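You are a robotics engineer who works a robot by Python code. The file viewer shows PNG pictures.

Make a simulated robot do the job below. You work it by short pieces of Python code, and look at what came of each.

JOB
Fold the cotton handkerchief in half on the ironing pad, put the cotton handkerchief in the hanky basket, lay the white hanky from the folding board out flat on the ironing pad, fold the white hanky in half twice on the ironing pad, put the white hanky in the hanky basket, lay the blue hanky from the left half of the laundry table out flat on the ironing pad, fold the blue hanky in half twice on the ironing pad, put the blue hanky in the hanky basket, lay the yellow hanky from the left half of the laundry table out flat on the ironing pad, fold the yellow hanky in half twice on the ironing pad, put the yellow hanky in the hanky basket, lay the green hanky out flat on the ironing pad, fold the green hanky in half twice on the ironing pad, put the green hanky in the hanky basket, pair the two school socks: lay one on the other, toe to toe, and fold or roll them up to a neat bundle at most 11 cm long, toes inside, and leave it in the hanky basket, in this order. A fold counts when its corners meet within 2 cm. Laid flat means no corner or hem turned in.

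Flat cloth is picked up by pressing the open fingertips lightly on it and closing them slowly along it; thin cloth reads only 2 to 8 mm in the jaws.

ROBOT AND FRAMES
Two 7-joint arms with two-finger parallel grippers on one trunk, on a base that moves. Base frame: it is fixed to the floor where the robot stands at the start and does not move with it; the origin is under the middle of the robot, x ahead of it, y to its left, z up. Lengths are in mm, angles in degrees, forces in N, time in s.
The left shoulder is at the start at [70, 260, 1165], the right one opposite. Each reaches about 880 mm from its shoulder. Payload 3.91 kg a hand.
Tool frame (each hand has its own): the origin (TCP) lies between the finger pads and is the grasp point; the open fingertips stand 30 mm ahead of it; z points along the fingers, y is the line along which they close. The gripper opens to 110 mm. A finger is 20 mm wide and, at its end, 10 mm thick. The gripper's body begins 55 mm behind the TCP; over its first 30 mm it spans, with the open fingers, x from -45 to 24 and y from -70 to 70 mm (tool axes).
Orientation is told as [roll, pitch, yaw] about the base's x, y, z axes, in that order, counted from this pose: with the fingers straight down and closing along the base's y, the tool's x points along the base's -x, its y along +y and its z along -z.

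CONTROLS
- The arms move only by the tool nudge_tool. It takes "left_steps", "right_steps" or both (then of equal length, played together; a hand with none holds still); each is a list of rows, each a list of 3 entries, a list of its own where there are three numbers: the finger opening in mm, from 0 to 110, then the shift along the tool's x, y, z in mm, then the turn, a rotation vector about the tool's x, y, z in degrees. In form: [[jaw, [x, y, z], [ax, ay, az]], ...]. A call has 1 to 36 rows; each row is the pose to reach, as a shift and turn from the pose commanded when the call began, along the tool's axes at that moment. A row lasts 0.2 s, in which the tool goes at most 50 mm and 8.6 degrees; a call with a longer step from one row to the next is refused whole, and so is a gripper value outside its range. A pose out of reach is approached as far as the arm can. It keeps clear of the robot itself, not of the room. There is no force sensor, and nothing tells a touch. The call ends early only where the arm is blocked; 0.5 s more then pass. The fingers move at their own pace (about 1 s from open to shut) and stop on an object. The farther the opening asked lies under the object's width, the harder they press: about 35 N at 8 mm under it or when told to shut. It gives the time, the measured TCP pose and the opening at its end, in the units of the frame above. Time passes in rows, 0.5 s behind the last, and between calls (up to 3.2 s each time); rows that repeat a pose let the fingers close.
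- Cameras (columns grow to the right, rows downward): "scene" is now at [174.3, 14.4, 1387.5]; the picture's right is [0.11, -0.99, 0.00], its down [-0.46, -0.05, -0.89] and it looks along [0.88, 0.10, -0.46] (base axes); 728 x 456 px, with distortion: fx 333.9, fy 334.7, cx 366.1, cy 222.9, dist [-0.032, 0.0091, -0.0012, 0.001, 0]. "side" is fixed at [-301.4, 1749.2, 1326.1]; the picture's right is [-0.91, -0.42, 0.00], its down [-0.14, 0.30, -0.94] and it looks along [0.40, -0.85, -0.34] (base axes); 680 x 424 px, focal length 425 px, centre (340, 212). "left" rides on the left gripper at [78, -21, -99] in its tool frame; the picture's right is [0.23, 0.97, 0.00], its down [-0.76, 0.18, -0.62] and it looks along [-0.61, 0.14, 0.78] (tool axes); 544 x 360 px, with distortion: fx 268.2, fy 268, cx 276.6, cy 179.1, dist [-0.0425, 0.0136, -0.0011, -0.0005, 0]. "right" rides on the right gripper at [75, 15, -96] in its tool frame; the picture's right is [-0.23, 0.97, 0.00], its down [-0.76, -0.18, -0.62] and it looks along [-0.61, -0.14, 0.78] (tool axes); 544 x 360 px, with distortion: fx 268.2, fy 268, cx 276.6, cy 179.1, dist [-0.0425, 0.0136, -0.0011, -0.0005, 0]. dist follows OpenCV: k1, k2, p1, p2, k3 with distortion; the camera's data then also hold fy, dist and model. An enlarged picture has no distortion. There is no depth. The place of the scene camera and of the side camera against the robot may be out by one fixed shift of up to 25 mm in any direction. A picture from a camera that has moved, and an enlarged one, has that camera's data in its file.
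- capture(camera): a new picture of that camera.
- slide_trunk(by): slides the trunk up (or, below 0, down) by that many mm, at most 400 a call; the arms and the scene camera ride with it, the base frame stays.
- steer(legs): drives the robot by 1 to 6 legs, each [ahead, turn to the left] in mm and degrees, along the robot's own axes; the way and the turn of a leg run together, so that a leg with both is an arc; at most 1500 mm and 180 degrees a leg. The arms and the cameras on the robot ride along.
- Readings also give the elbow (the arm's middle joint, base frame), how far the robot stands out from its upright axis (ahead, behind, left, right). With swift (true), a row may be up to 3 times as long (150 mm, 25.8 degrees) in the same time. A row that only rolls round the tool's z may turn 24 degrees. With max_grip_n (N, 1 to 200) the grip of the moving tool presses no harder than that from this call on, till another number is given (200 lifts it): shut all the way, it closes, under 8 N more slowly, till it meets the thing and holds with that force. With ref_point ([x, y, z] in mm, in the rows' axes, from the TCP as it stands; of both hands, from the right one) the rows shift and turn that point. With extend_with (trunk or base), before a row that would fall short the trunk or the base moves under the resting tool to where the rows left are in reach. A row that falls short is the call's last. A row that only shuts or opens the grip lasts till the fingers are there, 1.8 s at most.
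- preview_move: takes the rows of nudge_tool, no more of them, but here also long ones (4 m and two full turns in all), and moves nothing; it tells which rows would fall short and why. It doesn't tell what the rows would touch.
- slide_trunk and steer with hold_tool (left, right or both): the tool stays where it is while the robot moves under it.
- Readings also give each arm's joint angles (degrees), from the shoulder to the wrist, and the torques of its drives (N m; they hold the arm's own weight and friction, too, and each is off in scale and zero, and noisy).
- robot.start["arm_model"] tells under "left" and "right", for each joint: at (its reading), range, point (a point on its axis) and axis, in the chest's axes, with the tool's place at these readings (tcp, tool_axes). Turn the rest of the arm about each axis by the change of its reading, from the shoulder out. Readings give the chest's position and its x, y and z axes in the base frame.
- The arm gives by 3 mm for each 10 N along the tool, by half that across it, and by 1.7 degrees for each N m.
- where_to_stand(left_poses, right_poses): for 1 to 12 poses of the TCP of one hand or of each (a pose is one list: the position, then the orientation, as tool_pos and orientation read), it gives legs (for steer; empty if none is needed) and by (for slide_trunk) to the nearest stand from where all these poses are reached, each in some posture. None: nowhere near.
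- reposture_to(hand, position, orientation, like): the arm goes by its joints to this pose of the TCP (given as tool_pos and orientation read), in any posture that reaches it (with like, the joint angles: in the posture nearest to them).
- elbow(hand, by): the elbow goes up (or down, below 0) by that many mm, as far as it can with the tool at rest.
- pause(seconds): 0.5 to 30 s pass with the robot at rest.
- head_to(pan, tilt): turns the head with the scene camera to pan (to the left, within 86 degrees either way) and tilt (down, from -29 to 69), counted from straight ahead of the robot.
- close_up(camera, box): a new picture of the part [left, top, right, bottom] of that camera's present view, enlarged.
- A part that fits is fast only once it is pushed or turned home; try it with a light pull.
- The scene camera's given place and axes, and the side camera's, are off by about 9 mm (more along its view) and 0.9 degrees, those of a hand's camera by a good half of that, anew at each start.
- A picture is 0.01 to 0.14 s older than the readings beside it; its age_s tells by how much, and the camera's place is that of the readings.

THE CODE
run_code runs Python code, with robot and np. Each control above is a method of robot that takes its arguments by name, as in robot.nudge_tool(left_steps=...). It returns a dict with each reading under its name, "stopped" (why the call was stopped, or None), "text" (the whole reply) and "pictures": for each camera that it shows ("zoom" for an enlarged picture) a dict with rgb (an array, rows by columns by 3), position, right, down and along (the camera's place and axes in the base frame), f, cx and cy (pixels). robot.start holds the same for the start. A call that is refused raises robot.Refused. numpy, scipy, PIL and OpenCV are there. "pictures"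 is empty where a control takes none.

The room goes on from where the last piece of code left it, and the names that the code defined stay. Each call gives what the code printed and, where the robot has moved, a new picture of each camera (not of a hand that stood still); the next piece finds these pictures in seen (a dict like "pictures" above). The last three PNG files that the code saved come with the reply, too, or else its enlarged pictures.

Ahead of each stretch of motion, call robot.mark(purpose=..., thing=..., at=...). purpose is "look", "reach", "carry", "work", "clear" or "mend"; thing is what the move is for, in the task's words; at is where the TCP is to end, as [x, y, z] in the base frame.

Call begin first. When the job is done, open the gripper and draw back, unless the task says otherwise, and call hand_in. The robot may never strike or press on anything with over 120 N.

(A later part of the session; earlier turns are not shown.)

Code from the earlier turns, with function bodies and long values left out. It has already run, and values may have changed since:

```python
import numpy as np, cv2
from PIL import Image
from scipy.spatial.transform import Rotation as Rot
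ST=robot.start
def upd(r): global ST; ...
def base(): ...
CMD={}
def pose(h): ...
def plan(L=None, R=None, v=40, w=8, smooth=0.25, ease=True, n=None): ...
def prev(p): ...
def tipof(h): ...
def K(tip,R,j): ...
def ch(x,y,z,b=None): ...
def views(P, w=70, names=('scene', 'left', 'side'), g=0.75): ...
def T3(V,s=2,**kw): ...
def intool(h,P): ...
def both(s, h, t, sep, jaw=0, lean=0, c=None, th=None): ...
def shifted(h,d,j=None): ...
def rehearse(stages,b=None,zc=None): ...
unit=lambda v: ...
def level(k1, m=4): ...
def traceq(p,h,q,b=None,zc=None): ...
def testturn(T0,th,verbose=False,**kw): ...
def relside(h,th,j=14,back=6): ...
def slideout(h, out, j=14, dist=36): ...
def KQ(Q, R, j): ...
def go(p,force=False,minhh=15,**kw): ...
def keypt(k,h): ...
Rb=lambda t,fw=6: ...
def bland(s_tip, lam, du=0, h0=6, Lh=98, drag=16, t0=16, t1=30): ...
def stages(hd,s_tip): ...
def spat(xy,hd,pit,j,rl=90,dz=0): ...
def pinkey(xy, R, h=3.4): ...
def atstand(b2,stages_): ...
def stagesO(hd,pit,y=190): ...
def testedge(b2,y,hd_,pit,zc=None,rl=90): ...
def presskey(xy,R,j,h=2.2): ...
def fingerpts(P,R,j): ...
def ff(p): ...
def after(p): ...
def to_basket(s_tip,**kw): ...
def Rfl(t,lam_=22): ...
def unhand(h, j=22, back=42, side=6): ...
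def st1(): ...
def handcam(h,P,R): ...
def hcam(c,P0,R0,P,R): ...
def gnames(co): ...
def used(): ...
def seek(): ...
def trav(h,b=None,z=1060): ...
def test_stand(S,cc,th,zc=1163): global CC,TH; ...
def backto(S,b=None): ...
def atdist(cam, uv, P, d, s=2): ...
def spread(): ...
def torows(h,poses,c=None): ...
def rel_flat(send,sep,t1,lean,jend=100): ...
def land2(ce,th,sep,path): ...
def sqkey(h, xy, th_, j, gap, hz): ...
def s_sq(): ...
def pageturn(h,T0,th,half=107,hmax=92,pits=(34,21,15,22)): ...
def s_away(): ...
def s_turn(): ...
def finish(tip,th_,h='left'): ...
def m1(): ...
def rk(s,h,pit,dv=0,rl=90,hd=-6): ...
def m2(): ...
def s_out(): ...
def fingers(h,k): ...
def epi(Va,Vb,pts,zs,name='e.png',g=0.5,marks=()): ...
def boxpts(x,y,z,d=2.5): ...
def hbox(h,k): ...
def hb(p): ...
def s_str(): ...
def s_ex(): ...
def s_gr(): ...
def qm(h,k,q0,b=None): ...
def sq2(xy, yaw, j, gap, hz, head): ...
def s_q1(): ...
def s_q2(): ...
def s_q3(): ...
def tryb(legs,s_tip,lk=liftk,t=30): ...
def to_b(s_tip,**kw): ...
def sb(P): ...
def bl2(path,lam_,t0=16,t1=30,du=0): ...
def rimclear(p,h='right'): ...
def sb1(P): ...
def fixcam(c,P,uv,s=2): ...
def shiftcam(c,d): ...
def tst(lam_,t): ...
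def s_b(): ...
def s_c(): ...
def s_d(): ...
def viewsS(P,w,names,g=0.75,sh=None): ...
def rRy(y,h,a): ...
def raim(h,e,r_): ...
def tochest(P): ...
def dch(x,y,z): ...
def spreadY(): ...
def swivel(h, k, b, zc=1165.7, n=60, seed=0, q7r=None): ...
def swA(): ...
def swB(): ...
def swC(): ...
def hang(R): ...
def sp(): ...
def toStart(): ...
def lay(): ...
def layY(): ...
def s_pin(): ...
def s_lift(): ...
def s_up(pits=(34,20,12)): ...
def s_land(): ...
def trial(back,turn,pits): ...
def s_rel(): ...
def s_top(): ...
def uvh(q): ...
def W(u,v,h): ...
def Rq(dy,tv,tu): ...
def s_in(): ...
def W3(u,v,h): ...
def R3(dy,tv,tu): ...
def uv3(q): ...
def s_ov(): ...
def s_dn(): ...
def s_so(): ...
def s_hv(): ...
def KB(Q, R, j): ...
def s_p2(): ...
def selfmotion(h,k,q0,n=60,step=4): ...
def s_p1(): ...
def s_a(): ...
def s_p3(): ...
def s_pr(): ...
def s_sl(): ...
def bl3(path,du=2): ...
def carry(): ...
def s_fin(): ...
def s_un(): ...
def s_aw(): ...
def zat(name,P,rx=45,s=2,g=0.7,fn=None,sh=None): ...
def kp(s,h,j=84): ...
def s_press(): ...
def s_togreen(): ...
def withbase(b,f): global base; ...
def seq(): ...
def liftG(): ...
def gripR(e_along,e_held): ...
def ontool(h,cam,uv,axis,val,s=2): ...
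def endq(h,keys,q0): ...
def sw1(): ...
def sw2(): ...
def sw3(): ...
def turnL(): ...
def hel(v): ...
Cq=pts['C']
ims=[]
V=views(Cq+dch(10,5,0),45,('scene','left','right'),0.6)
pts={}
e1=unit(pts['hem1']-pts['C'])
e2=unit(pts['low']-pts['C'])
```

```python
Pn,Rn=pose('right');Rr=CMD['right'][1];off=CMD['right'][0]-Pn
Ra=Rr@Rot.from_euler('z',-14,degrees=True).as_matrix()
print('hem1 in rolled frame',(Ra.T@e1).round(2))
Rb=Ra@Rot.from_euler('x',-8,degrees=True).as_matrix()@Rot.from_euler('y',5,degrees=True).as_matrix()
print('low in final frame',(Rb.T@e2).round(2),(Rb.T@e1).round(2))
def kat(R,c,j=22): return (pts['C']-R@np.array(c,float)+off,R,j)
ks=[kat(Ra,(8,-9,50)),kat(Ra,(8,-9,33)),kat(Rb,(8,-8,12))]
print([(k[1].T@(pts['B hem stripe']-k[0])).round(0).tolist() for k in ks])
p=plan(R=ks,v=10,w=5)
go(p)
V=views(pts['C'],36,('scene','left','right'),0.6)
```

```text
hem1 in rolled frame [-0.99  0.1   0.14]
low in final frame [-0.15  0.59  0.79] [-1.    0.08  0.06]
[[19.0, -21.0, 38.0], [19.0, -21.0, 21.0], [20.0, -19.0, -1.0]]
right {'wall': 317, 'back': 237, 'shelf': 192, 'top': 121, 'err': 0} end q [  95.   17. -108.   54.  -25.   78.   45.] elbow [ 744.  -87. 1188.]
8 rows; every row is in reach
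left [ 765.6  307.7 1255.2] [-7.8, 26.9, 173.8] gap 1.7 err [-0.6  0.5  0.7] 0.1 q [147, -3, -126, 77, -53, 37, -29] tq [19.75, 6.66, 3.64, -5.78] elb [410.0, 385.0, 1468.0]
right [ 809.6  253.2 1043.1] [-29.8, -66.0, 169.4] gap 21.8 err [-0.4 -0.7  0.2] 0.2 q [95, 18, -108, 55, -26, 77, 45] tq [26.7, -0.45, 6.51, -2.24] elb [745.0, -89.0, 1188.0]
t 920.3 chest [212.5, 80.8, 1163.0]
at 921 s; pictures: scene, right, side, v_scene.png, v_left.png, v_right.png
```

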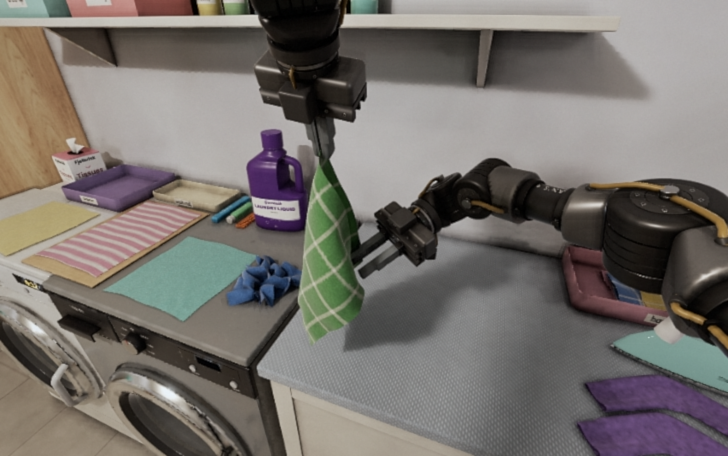

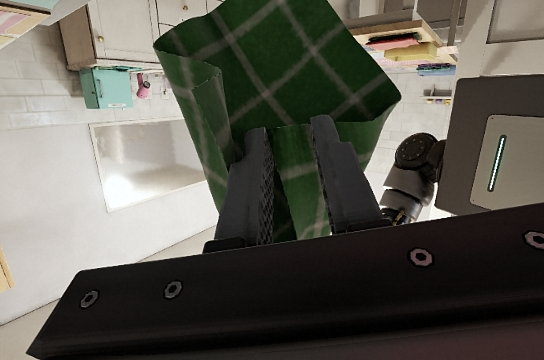

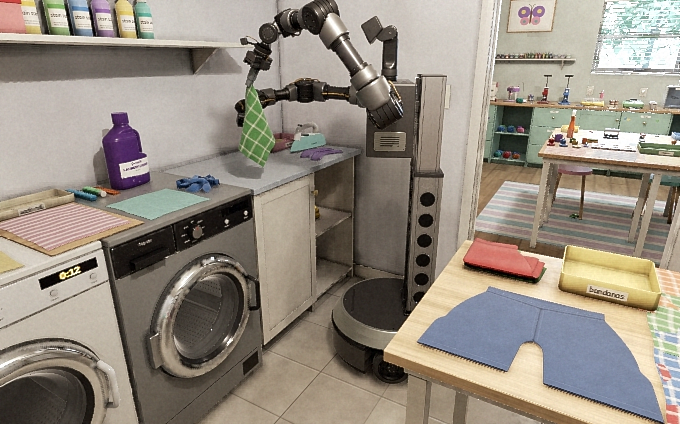

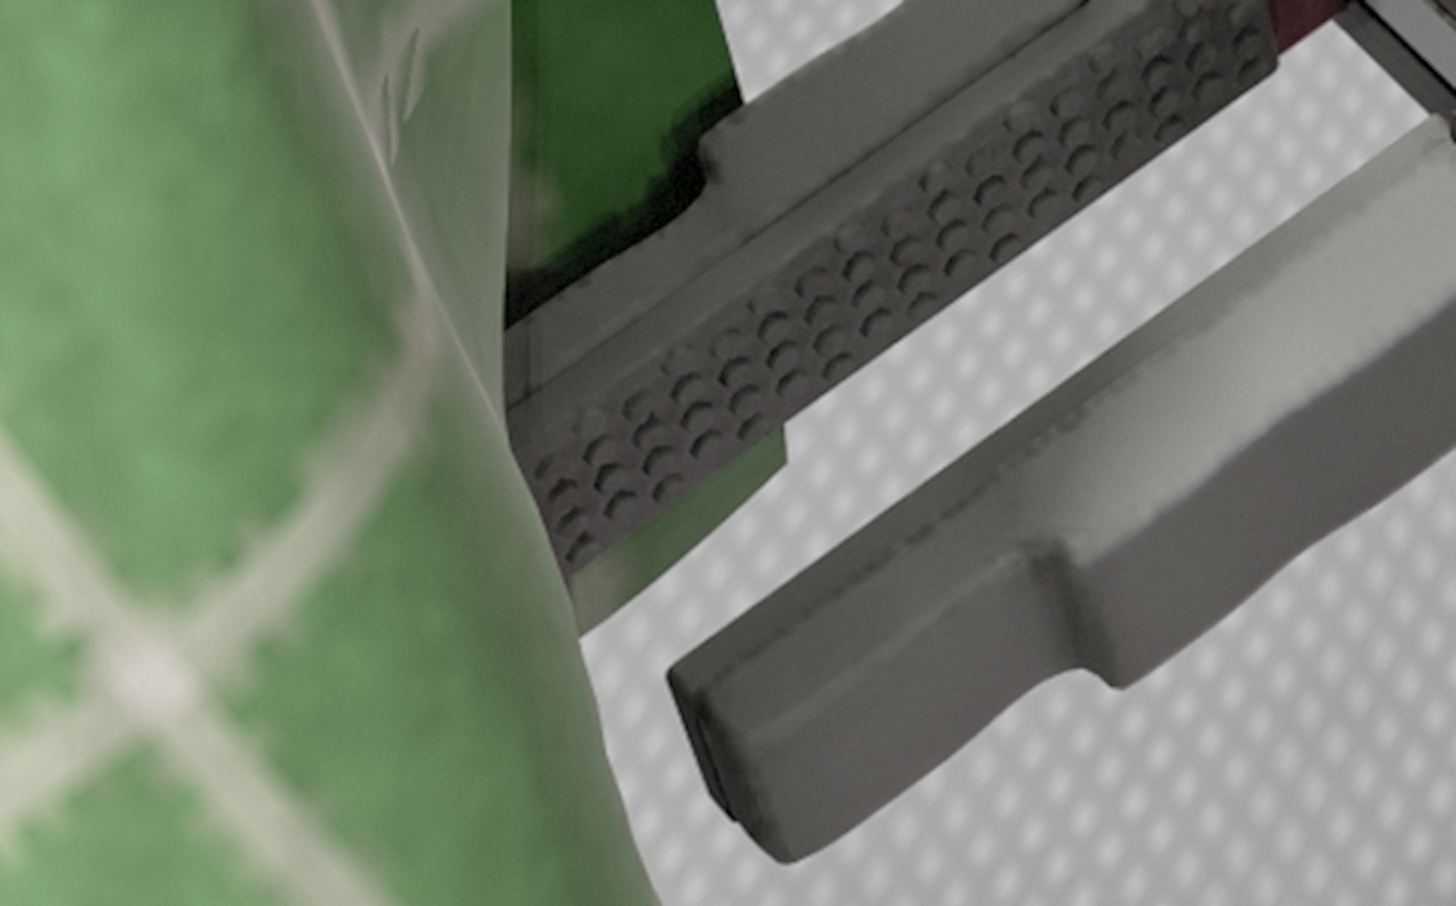

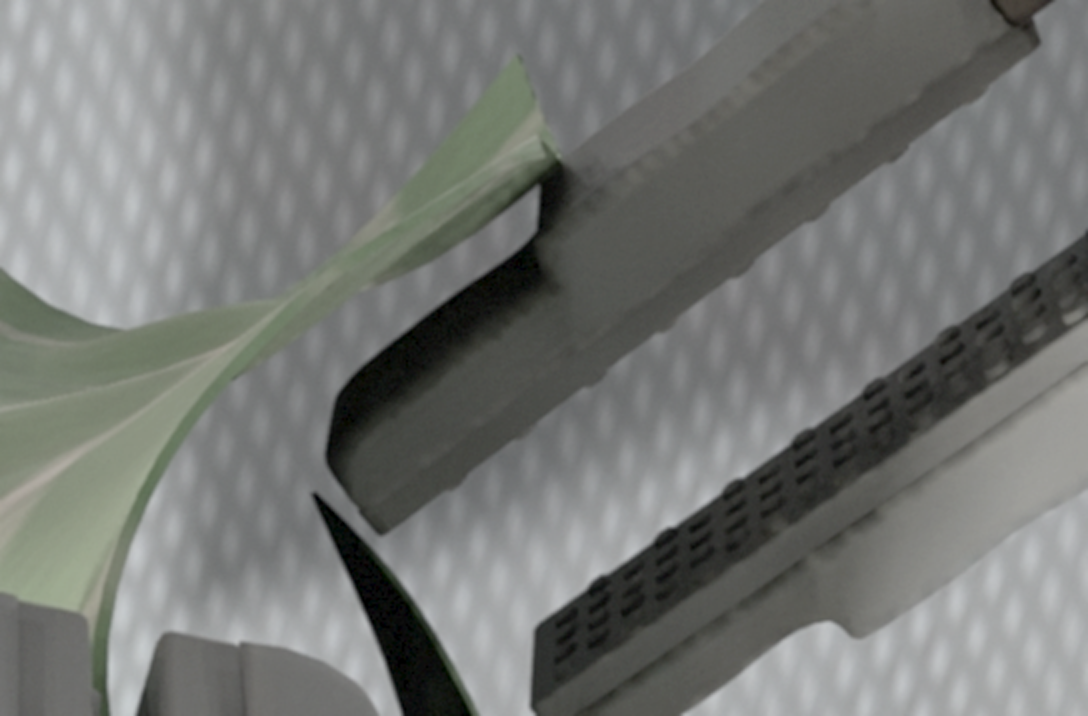

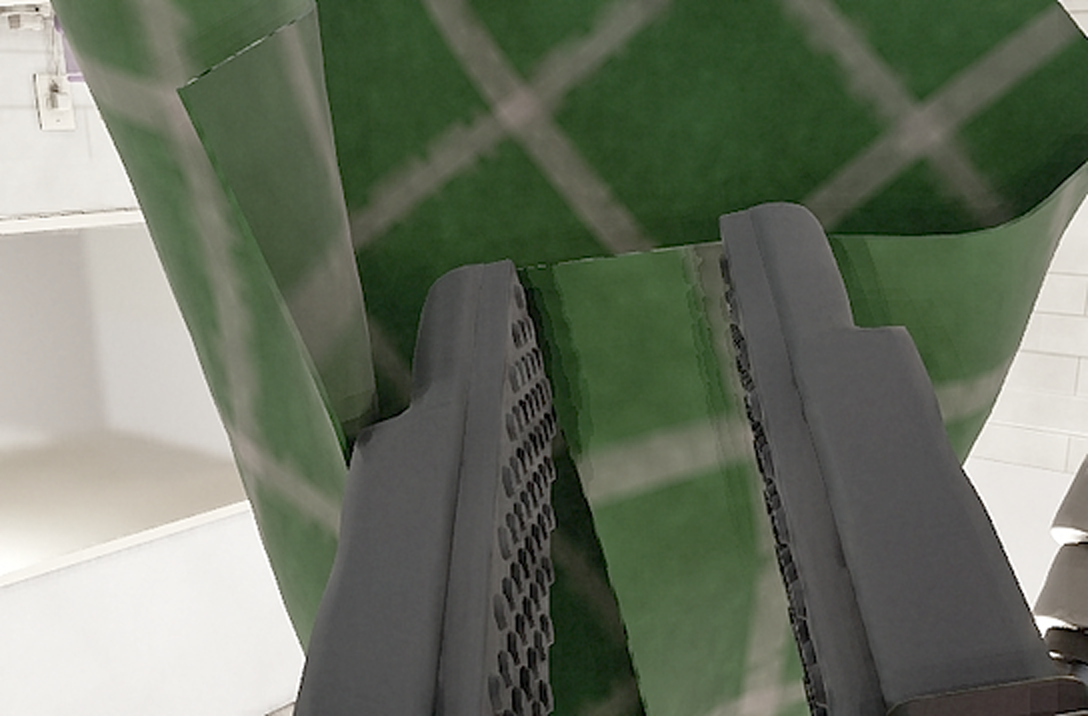

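```python
P_,Rr=CMD['right']
Pb=P_+Rr@np.array([0,-2.5,-8.])
robot.mark(purpose='mend',thing='green hanky: the next corner',at=Pb.round(0).tolist())
go({'right':[(P_+Rr@np.array([0,-1,-5.]),Rr,27),(Pb,Rr,32)]})
upd(robot.pause(seconds=1.0))
V=views(pts['C'],36,('scene','left','right'),0.6)
```

```text
right {'wall': 344, 'back': 248, 'shelf': 190, 'top': 133, 'err': 0} end q [  96.   17. -109.   52.  -25.   80.   45.] elbow [ 744.  -83. 1190.]
2 rows; every row is in reach
left [ 765.5  307.9 1255.2] [-7.8, 26.9, 173.8] gap 1.7 err [-0.7  0.7  0.7] 0.1 q [147, -3, -126, 77, -53, 37, -29] tq [19.44, 6.6, 3.13, -5.71] elb [410.0, 385.0, 1468.0]
right [ 816.2  250.4 1046.7] [-29.8, -66.0, 169.3] gap 31.8 err [-0.9 -0.4  0.5] 0.3 q [96, 17, -108, 53, -25, 79, 45] tq [26.24, -0.74, 6.48, -1.97] elb [744.0, -86.0, 1190.0]
t 921.8 chest [212.4, 81.0, 1163.0]
at 923 s; pictures: scene, right, side, v_scene.png, v_left.png, v_right.png
```

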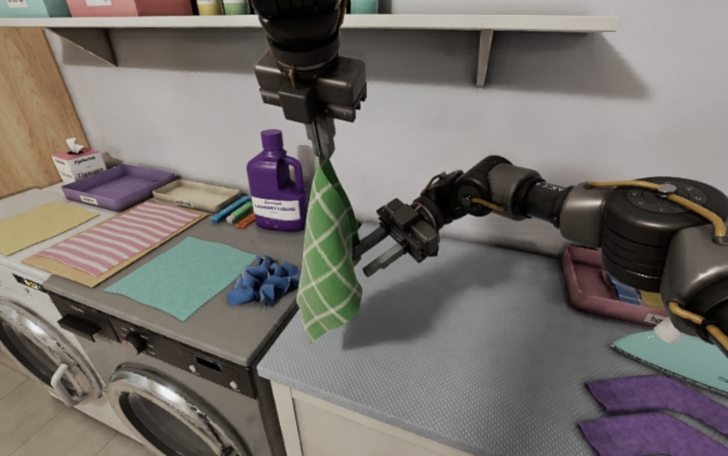

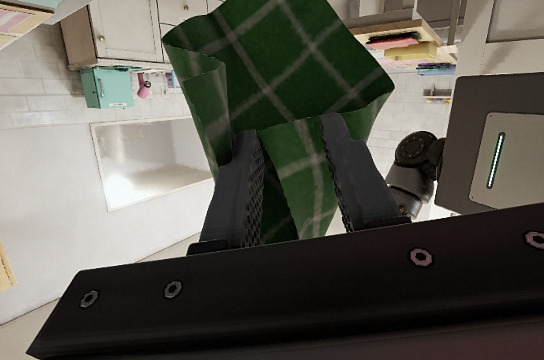

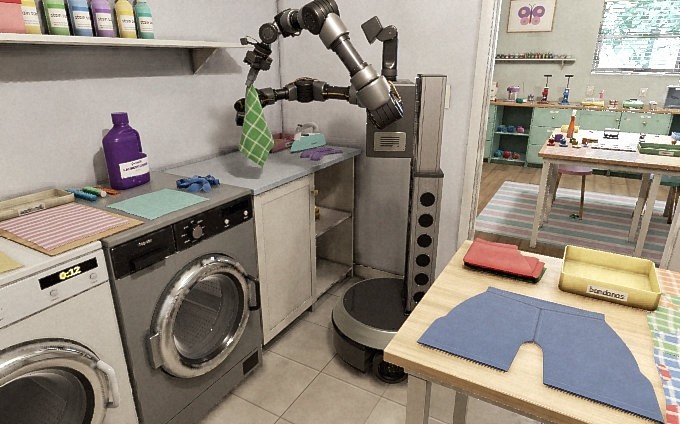

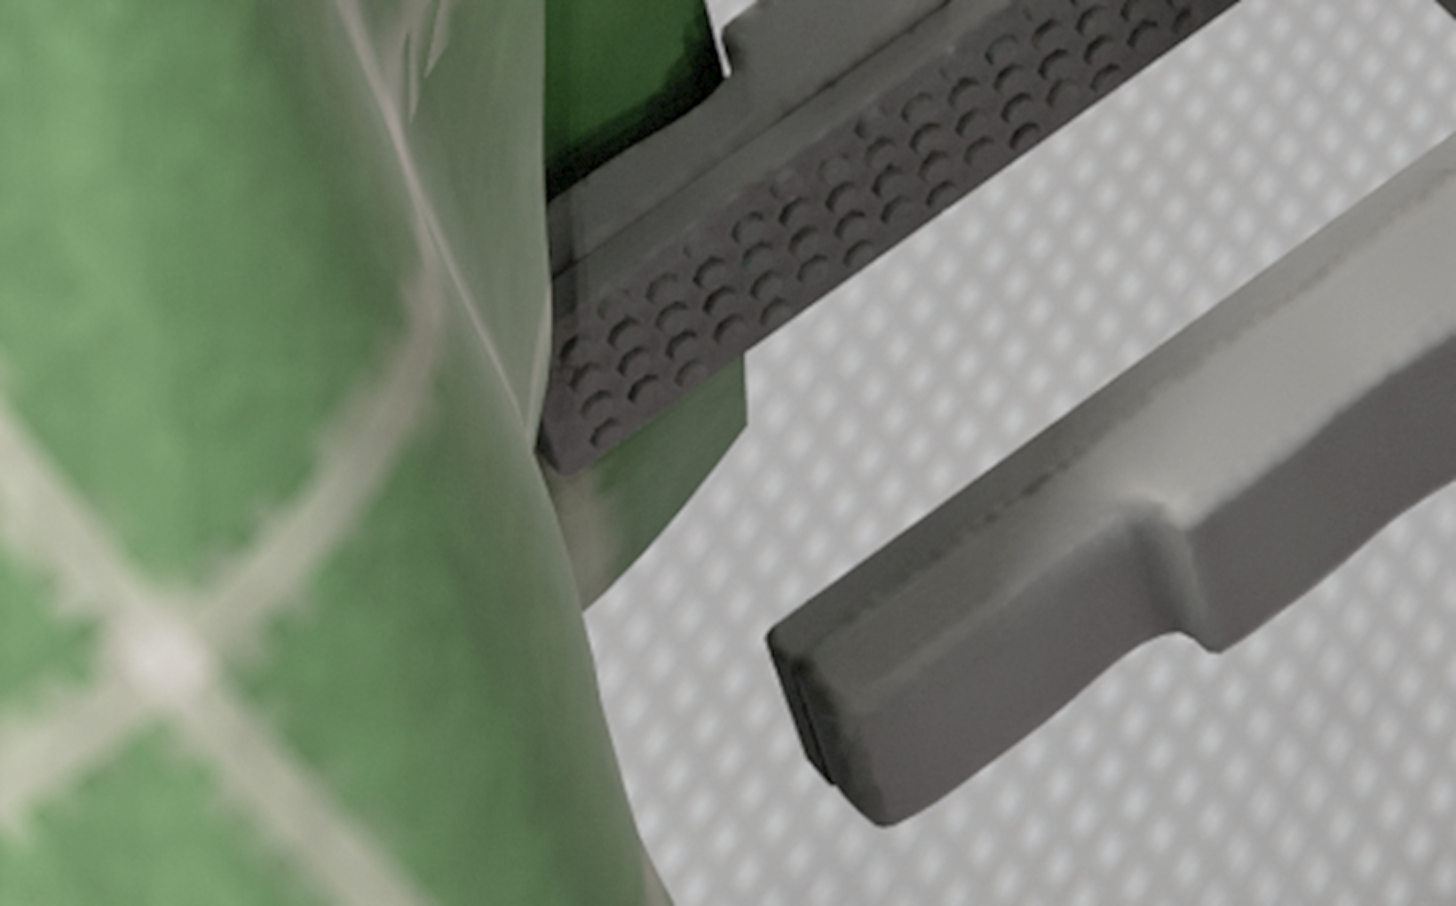

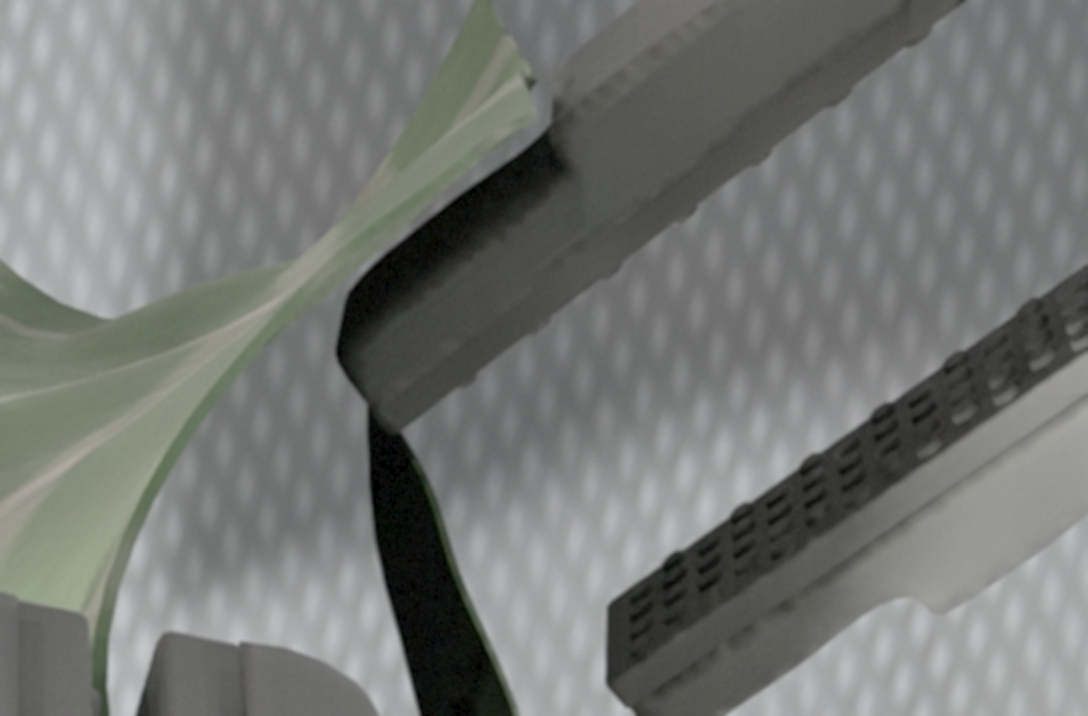

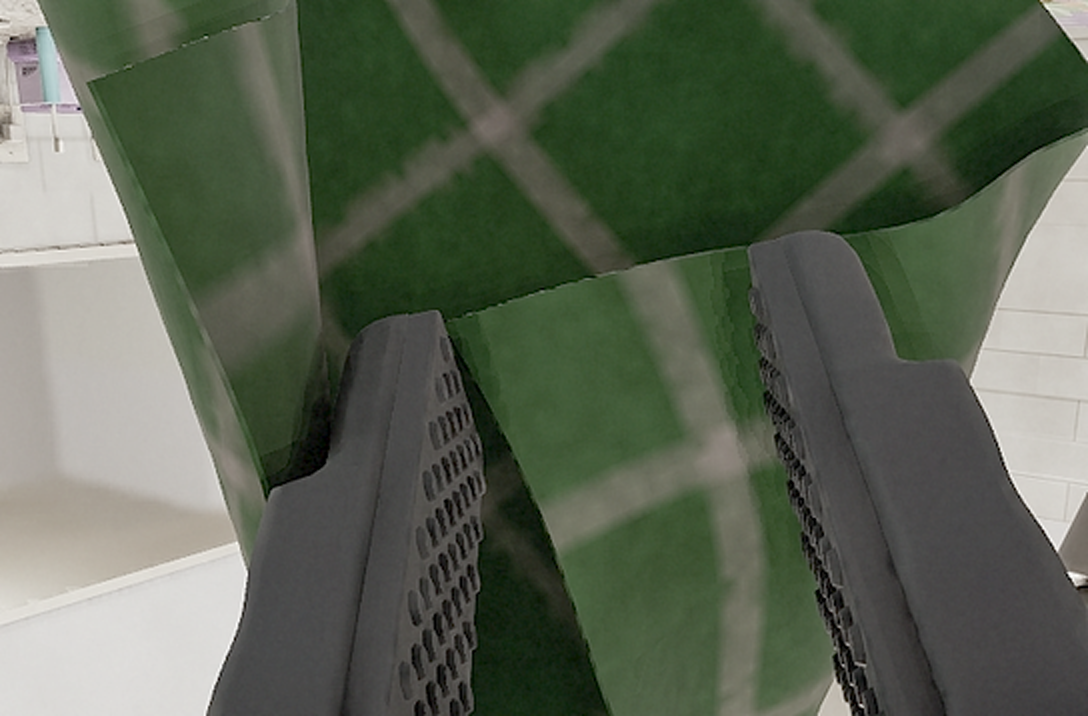

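```python
tL=tipof('left');RL_=CMD['left'][1];P_,Rr=CMD['right']
tLc=CMD['left'][0]+30*RL_[:,2]
RL2=rRy(-240,-35,28);print(hang(RL_),hang(RL2))
p=plan(L=[K(tLc,RL2,0)],R=[(P_+Rr@np.array([-4,0,-2.]),Rr,32)],v=20,w=4.5)
go(p)
upd(robot.pause(seconds=1.5))
V=views(pts['C'],40,('scene','left','right'),0.6)
```

```text
(-18, 7) (-19, 11)
left {'wall': 737, 'back': 442, 'shelf': 226, 'top': 426, 'err': 0} end q [ 146.    3. -129.   80.  -39.   40.  -58.] elbow [ 400.  427. 1467.]
right {'wall': 345, 'back': 248, 'shelf': 186, 'top': 134, 'err': 0} end q [  96.   17. -109.   52.  -25.   80.   45.] elbow [ 744.  -85. 1192.]
9 rows; every row is in reach
left [ 764.5  312.6 1255.9] [-12.5, 25.3, 137.6] gap 1.7 err [-1.9 -0.7  1.4] 0.3 q [145, 4, -126, 80, -42, 39, -60] tq [20.57, 3.27, 4.43, -5.95] elb [402.0, 433.0, 1464.0]
right [ 816.2  249.5 1051.1] [-29.8, -66.1, 169.3] gap 31.8 err [-0.7 -0.3  0.5] 0.3 q [96, 17, -108, 53, -26, 79, 45] tq [26.28, -0.62, 6.55, -2.29] elb [744.0, -88.0, 1192.0]
t 926.1 chest [212.3, 80.9, 1163.0]
at 928 s; pictures: scene, right, left, side, v_scene.png, v_left.png, v_right.png
```

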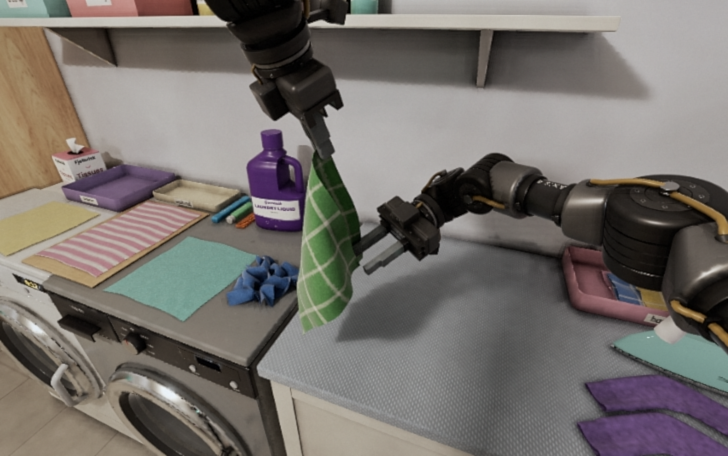

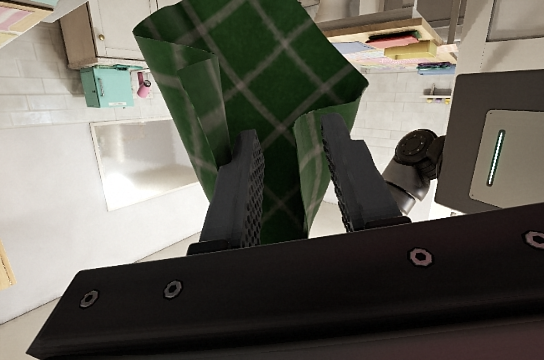

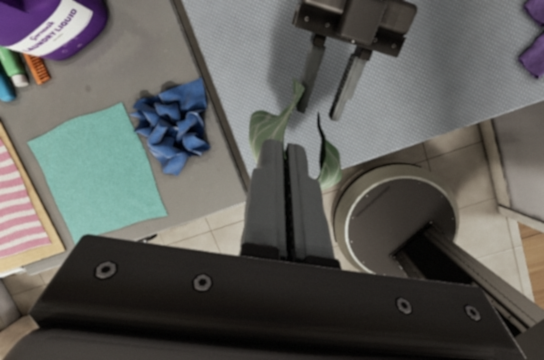

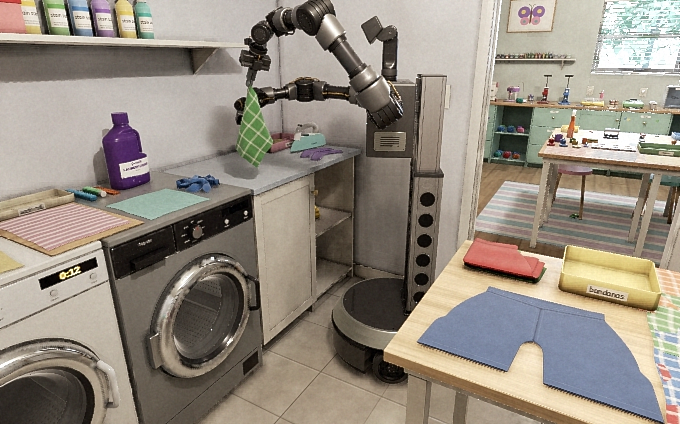

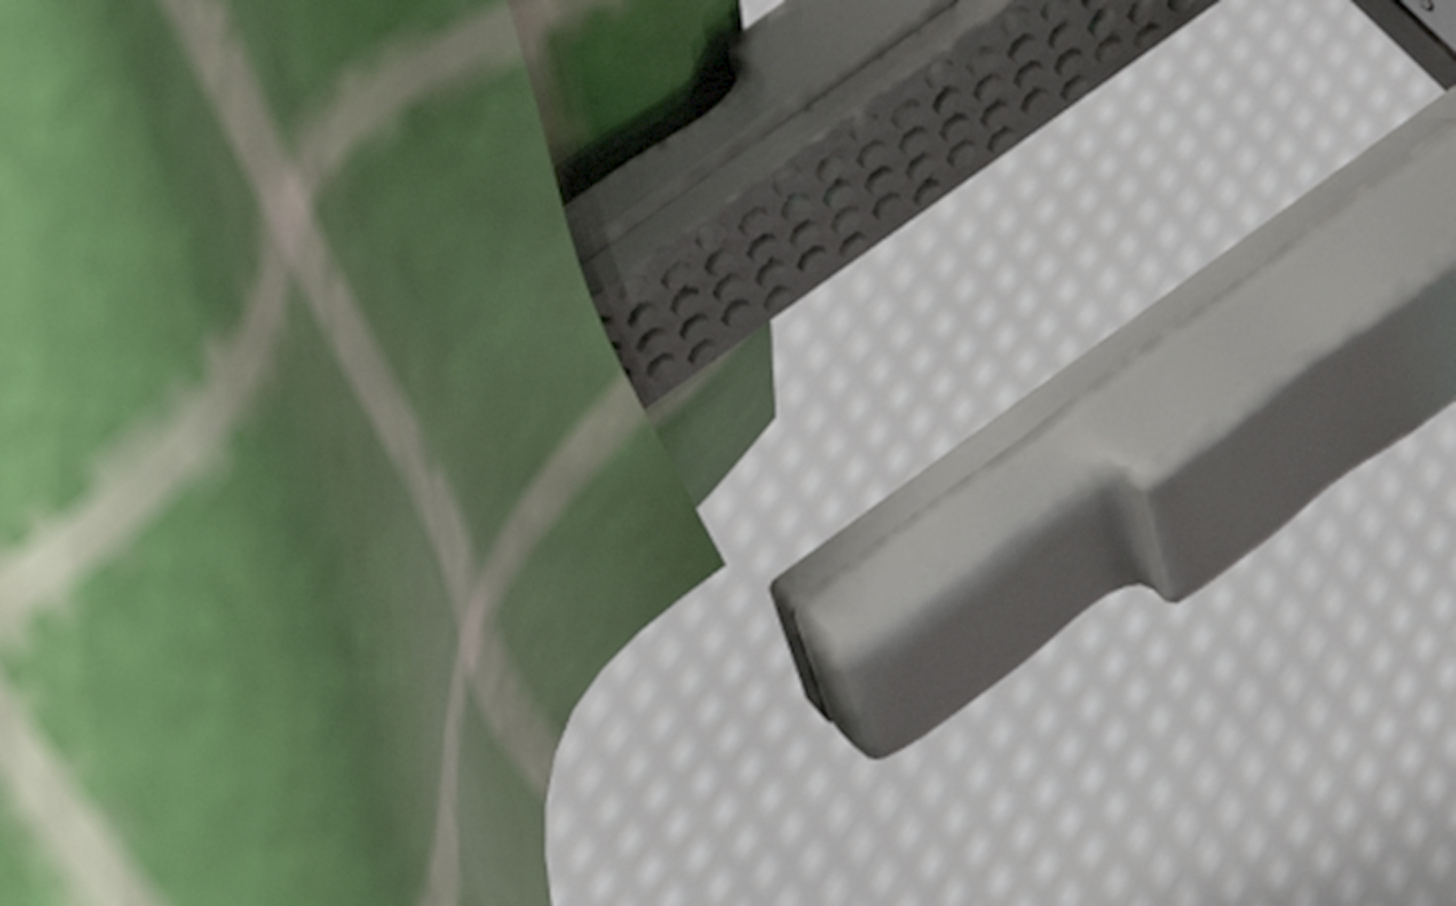

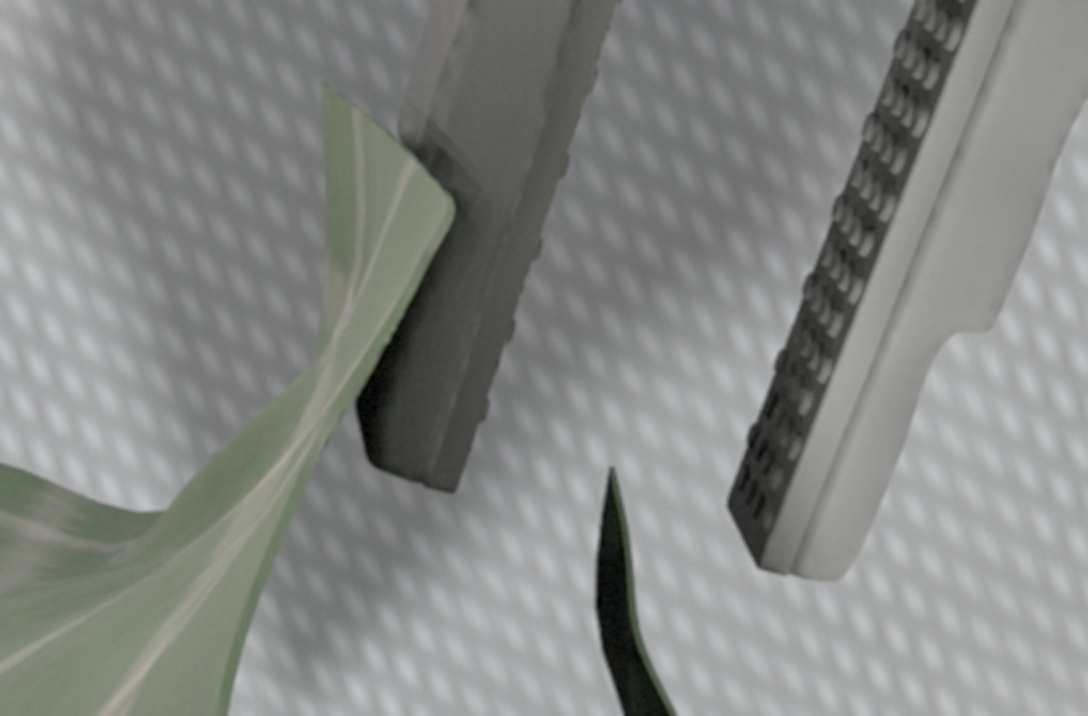

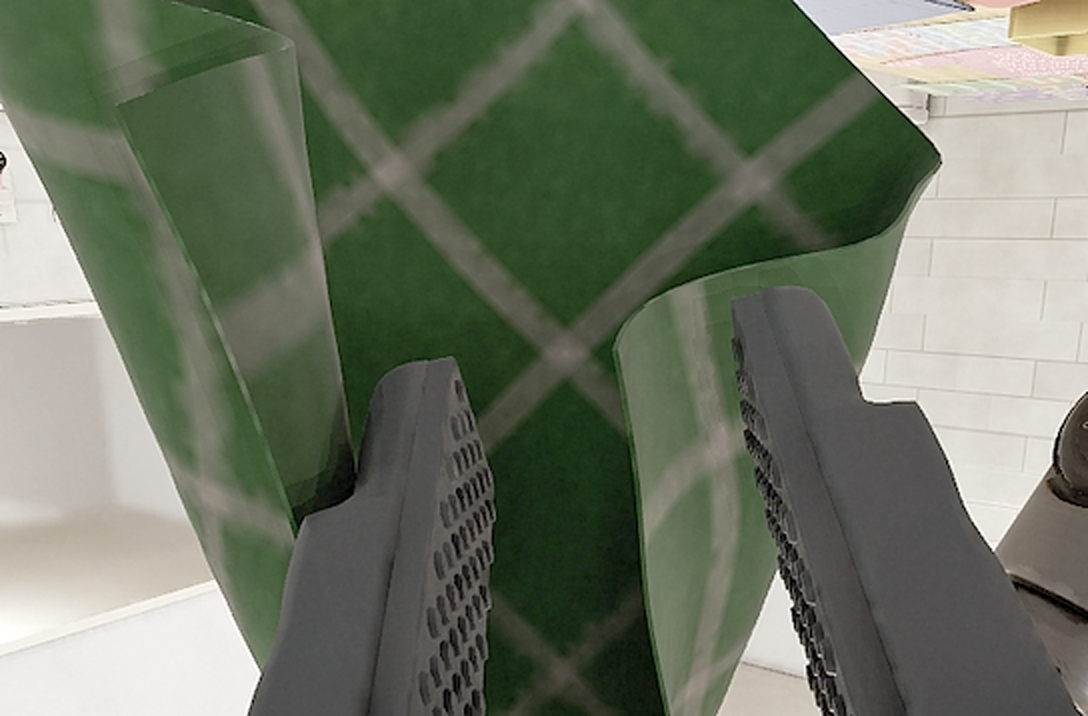

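```python
qC,e=T3(V,right=(615,352),left=(612,466),scene=(725,565));c_=intool('right',qC);print(c_,e)
q1,e=T3(V,right=(641,530),scene=(638,393));print(intool('right',q1),e)
P_,Rr=CMD['right']
d_=np.array([c_[0]-8,c_[1]+1.5,c_[2]-12.5]);print(d_)
assert abs(d_[0])<8 and abs(d_[1])<8 and 10<d_[2]<26
robot.mark(purpose='reach',thing='green hanky: the next corner',at=(P_+Rr@d_).round(0).tolist())
go({'right':[(P_+Rr@(d_*np.array([.4,.5,.3])),Rr,28),(P_+Rr@(d_*np.array([.8,.9,.7])),Rr,24),(P_+Rr@d_,Rr,24)]})
V=views(qC,36,('scene','left','right'),0.6)
```

```text
[ 7.7  3.6 29.1] [1.4, 0.6, 1.0]
[-18.9   1.4  30. ] [1.0, 1.0]
[-0.3  5.1 16.6]
right {'wall': 342, 'back': 253, 'shelf': 189, 'top': 132, 'err': 0} end q [  95.   18. -107.   57.  -26.   76.   45.] elbow [ 745.  -91. 1189.]
3 rows; every row is in reach
left [ 765.   312.6 1255.6] [-12.5, 25.3, 137.6] gap 1.7 err [-1.4 -0.7  1.1] 0.3 q [145, 4, -126, 80, -42, 39, -60] tq [20.07, 3.79, 4.48, -5.7] elb [402.0, 433.0, 1464.0]
right [ 801.1  256.  1044.4] [-29.8, -66.1, 169.8] gap 23.8 err [-1.1 -0.4  0.4] 0.3 q [95, 18, -107, 57, -26, 76, 45] tq [26.09, -0.17, 6.67, -2.34] elb [745.0, -91.0, 1189.0]
t 928.9 chest [212.3, 80.8, 1163.1]
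at 929 s; pictures: scene, right, side, v_scene.png, v_left.png, v_right.png
```

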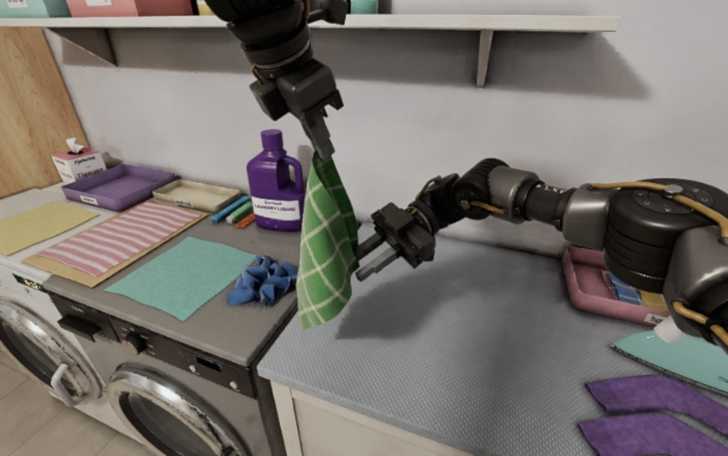

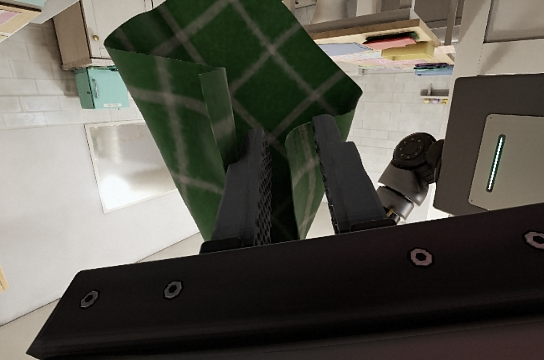

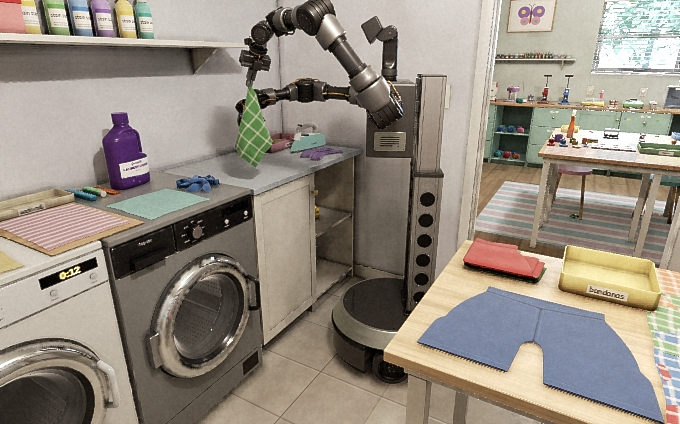

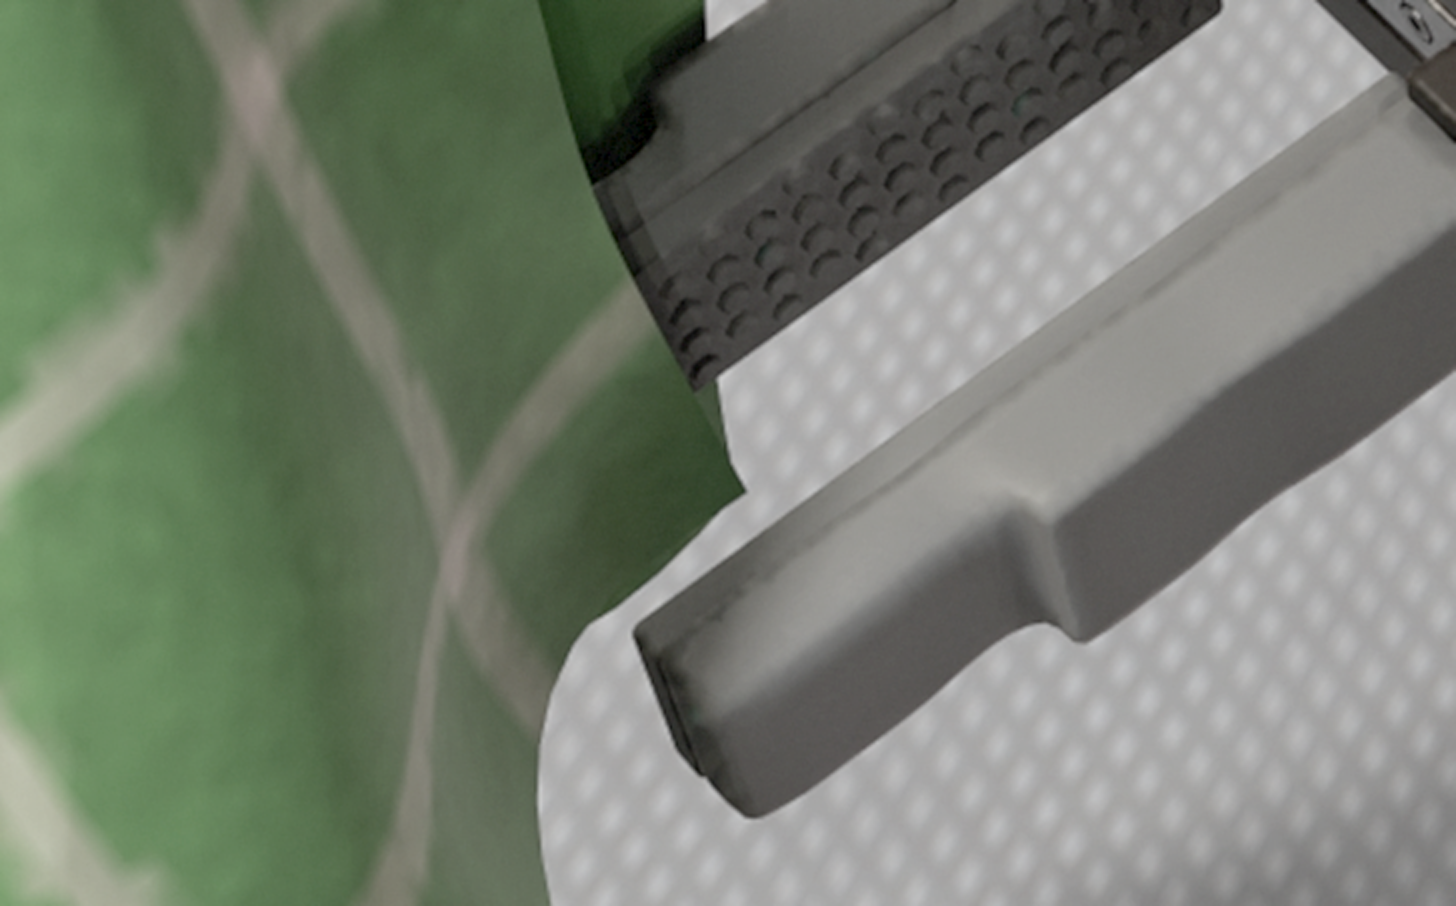

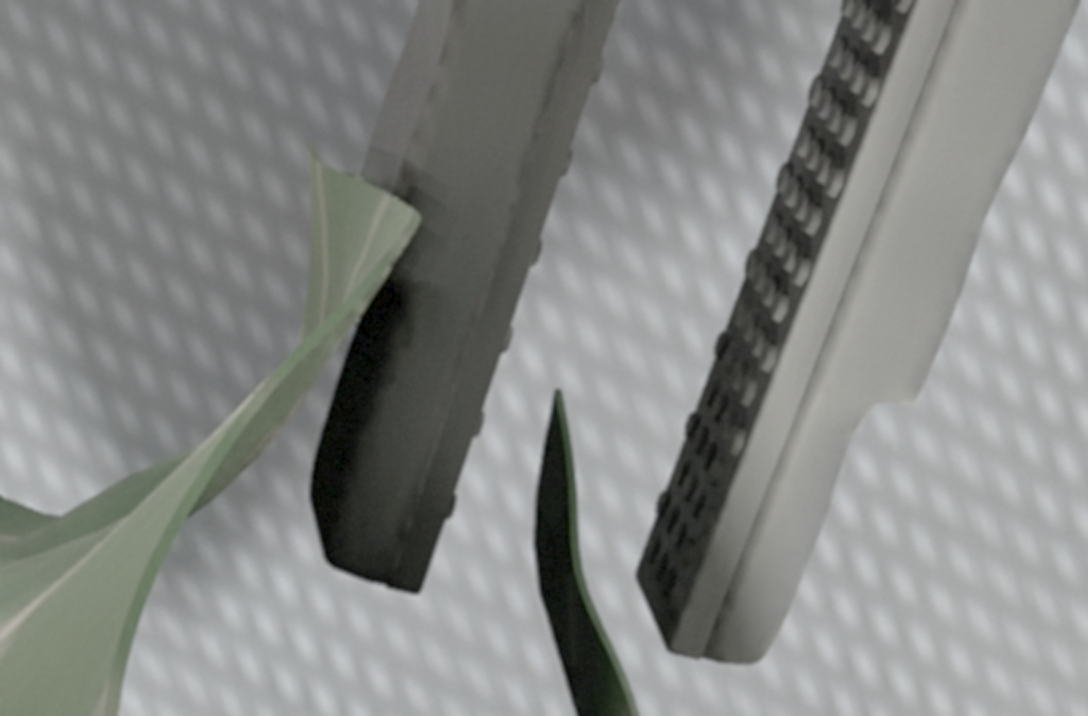

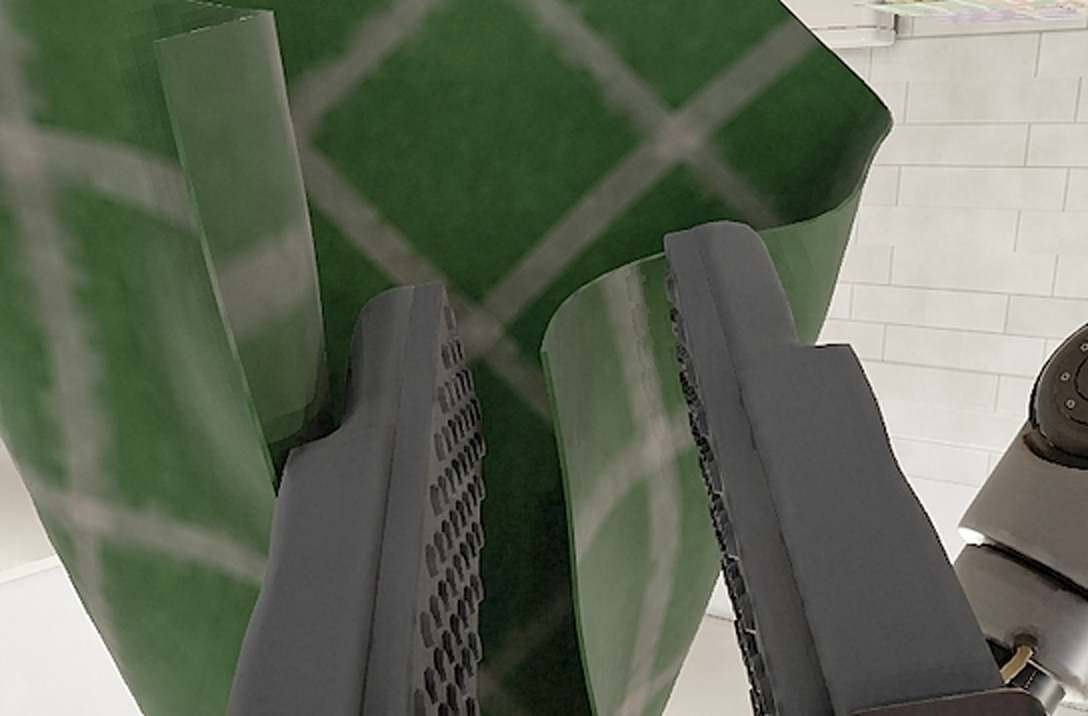

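```python
qC,e=T3(V,right=(543,350),left=(558,389),scene=(745,491));print(intool('right',qC),e)
go({'right':[shifted('right',(0,0,0),0)]})
cc_=ch(625,-42,0);th_=base()[2]-9;kc=both(0,325,32,224,c=cc_,th=th_)
def sp(): return plan(L=[K(ch(618,22,1222),rRy(-195,-25,28),0),K(ch(625,40,1205),rRy(-148,-18,30),0),K(ch(622,58,1183),rRy(-116,-12,31),0),kc[0]],
   R=[K(ch(618,-70,1055),raim(104,-22,180),0),K(ch(618,-110,1092),rRy(92,78,54),0),K(ch(612,-140,1133),rRy(85,42,38),0),kc[1]],v=26,w=7.5)
p=sp();print([round(np.linalg.norm(a[0]+30*a[1][:,2]-b[0]-30*b[1][:,2])) for a,b in zip(p['left'],p['right'])],hb(p))
rehearse([('spread',sp)]);_=prev(p)
V=views(tipof('right'),40,('right',),0.6)
```

```text
[ 9.  -0.8 13.5] [1.3, 0.8, 0.8]
right {'wall': 342, 'back': 263, 'shelf': 196, 'top': 132, 'err': 0} end q [  95.   18. -107.   57.  -26.   76.   45.] elbow [ 745.  -91. 1189.]
1 rows; every row is in reach
left [ 765.2  313.1 1255.5] [-12.5, 25.3, 137.6] gap 1.7 err [-1.2 -0.2  1. ] 0.3 q [145, 4, -126, 80, -42, 39, -60] tq [20.2, 4.21, 5.33, -5.44] elb [402.0, 433.0, 1464.0]
right [ 801.5  256.1 1044.6] [-29.8, -66.1, 169.5] gap 1.6 err [-0.7 -0.3  0.6] 0.2 q [95, 18, -106, 57, -26, 75, 45] tq [26.15, 0.07, 6.97, -2.28] elb [745.0, -93.0, 1189.0]
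t 930.9 chest [212.4, 81.2, 1163.0]
nearest at end [ 809.  329. 1272.] [ 836.  198. 1272.]
[196, 194, 192, 191, 190, 190, 189, 187, 185, 185, 185, 186, 187, 189, 192, 197, 203, 207, 212, 217, 222, 224] [141, 145, 149, 154, 160, 165, 168, 168, 166, 165, 164, 165, 163, 157, 151, 148, 146, 143, 138, 135, 134, 134]
spread 22 rows, hh 124
left {'wall': 776, 'back': 442, 'shelf': 226, 'top': 356, 'err': 0} end q [ 130.   10. -107.   84.  -71.   11.   68.] elbow [ 449.  485. 1401.]
right {'wall': 216, 'back': 259, 'shelf': 155, 'top': 134, 'err': 0} end q [ 133.   16. -107.   96.  -80.    9.   86.] elbow [ 655. -115. 1412.]
   left margin [25, 27, 21, 58, 13, 77, 104] err 0.3
   right margin [37, 39, 40, 42, 4, 41, 86] err 0.4
22 rows; every row is in reach
at 931 s; pictures: scene, right, side, v_right.png
```

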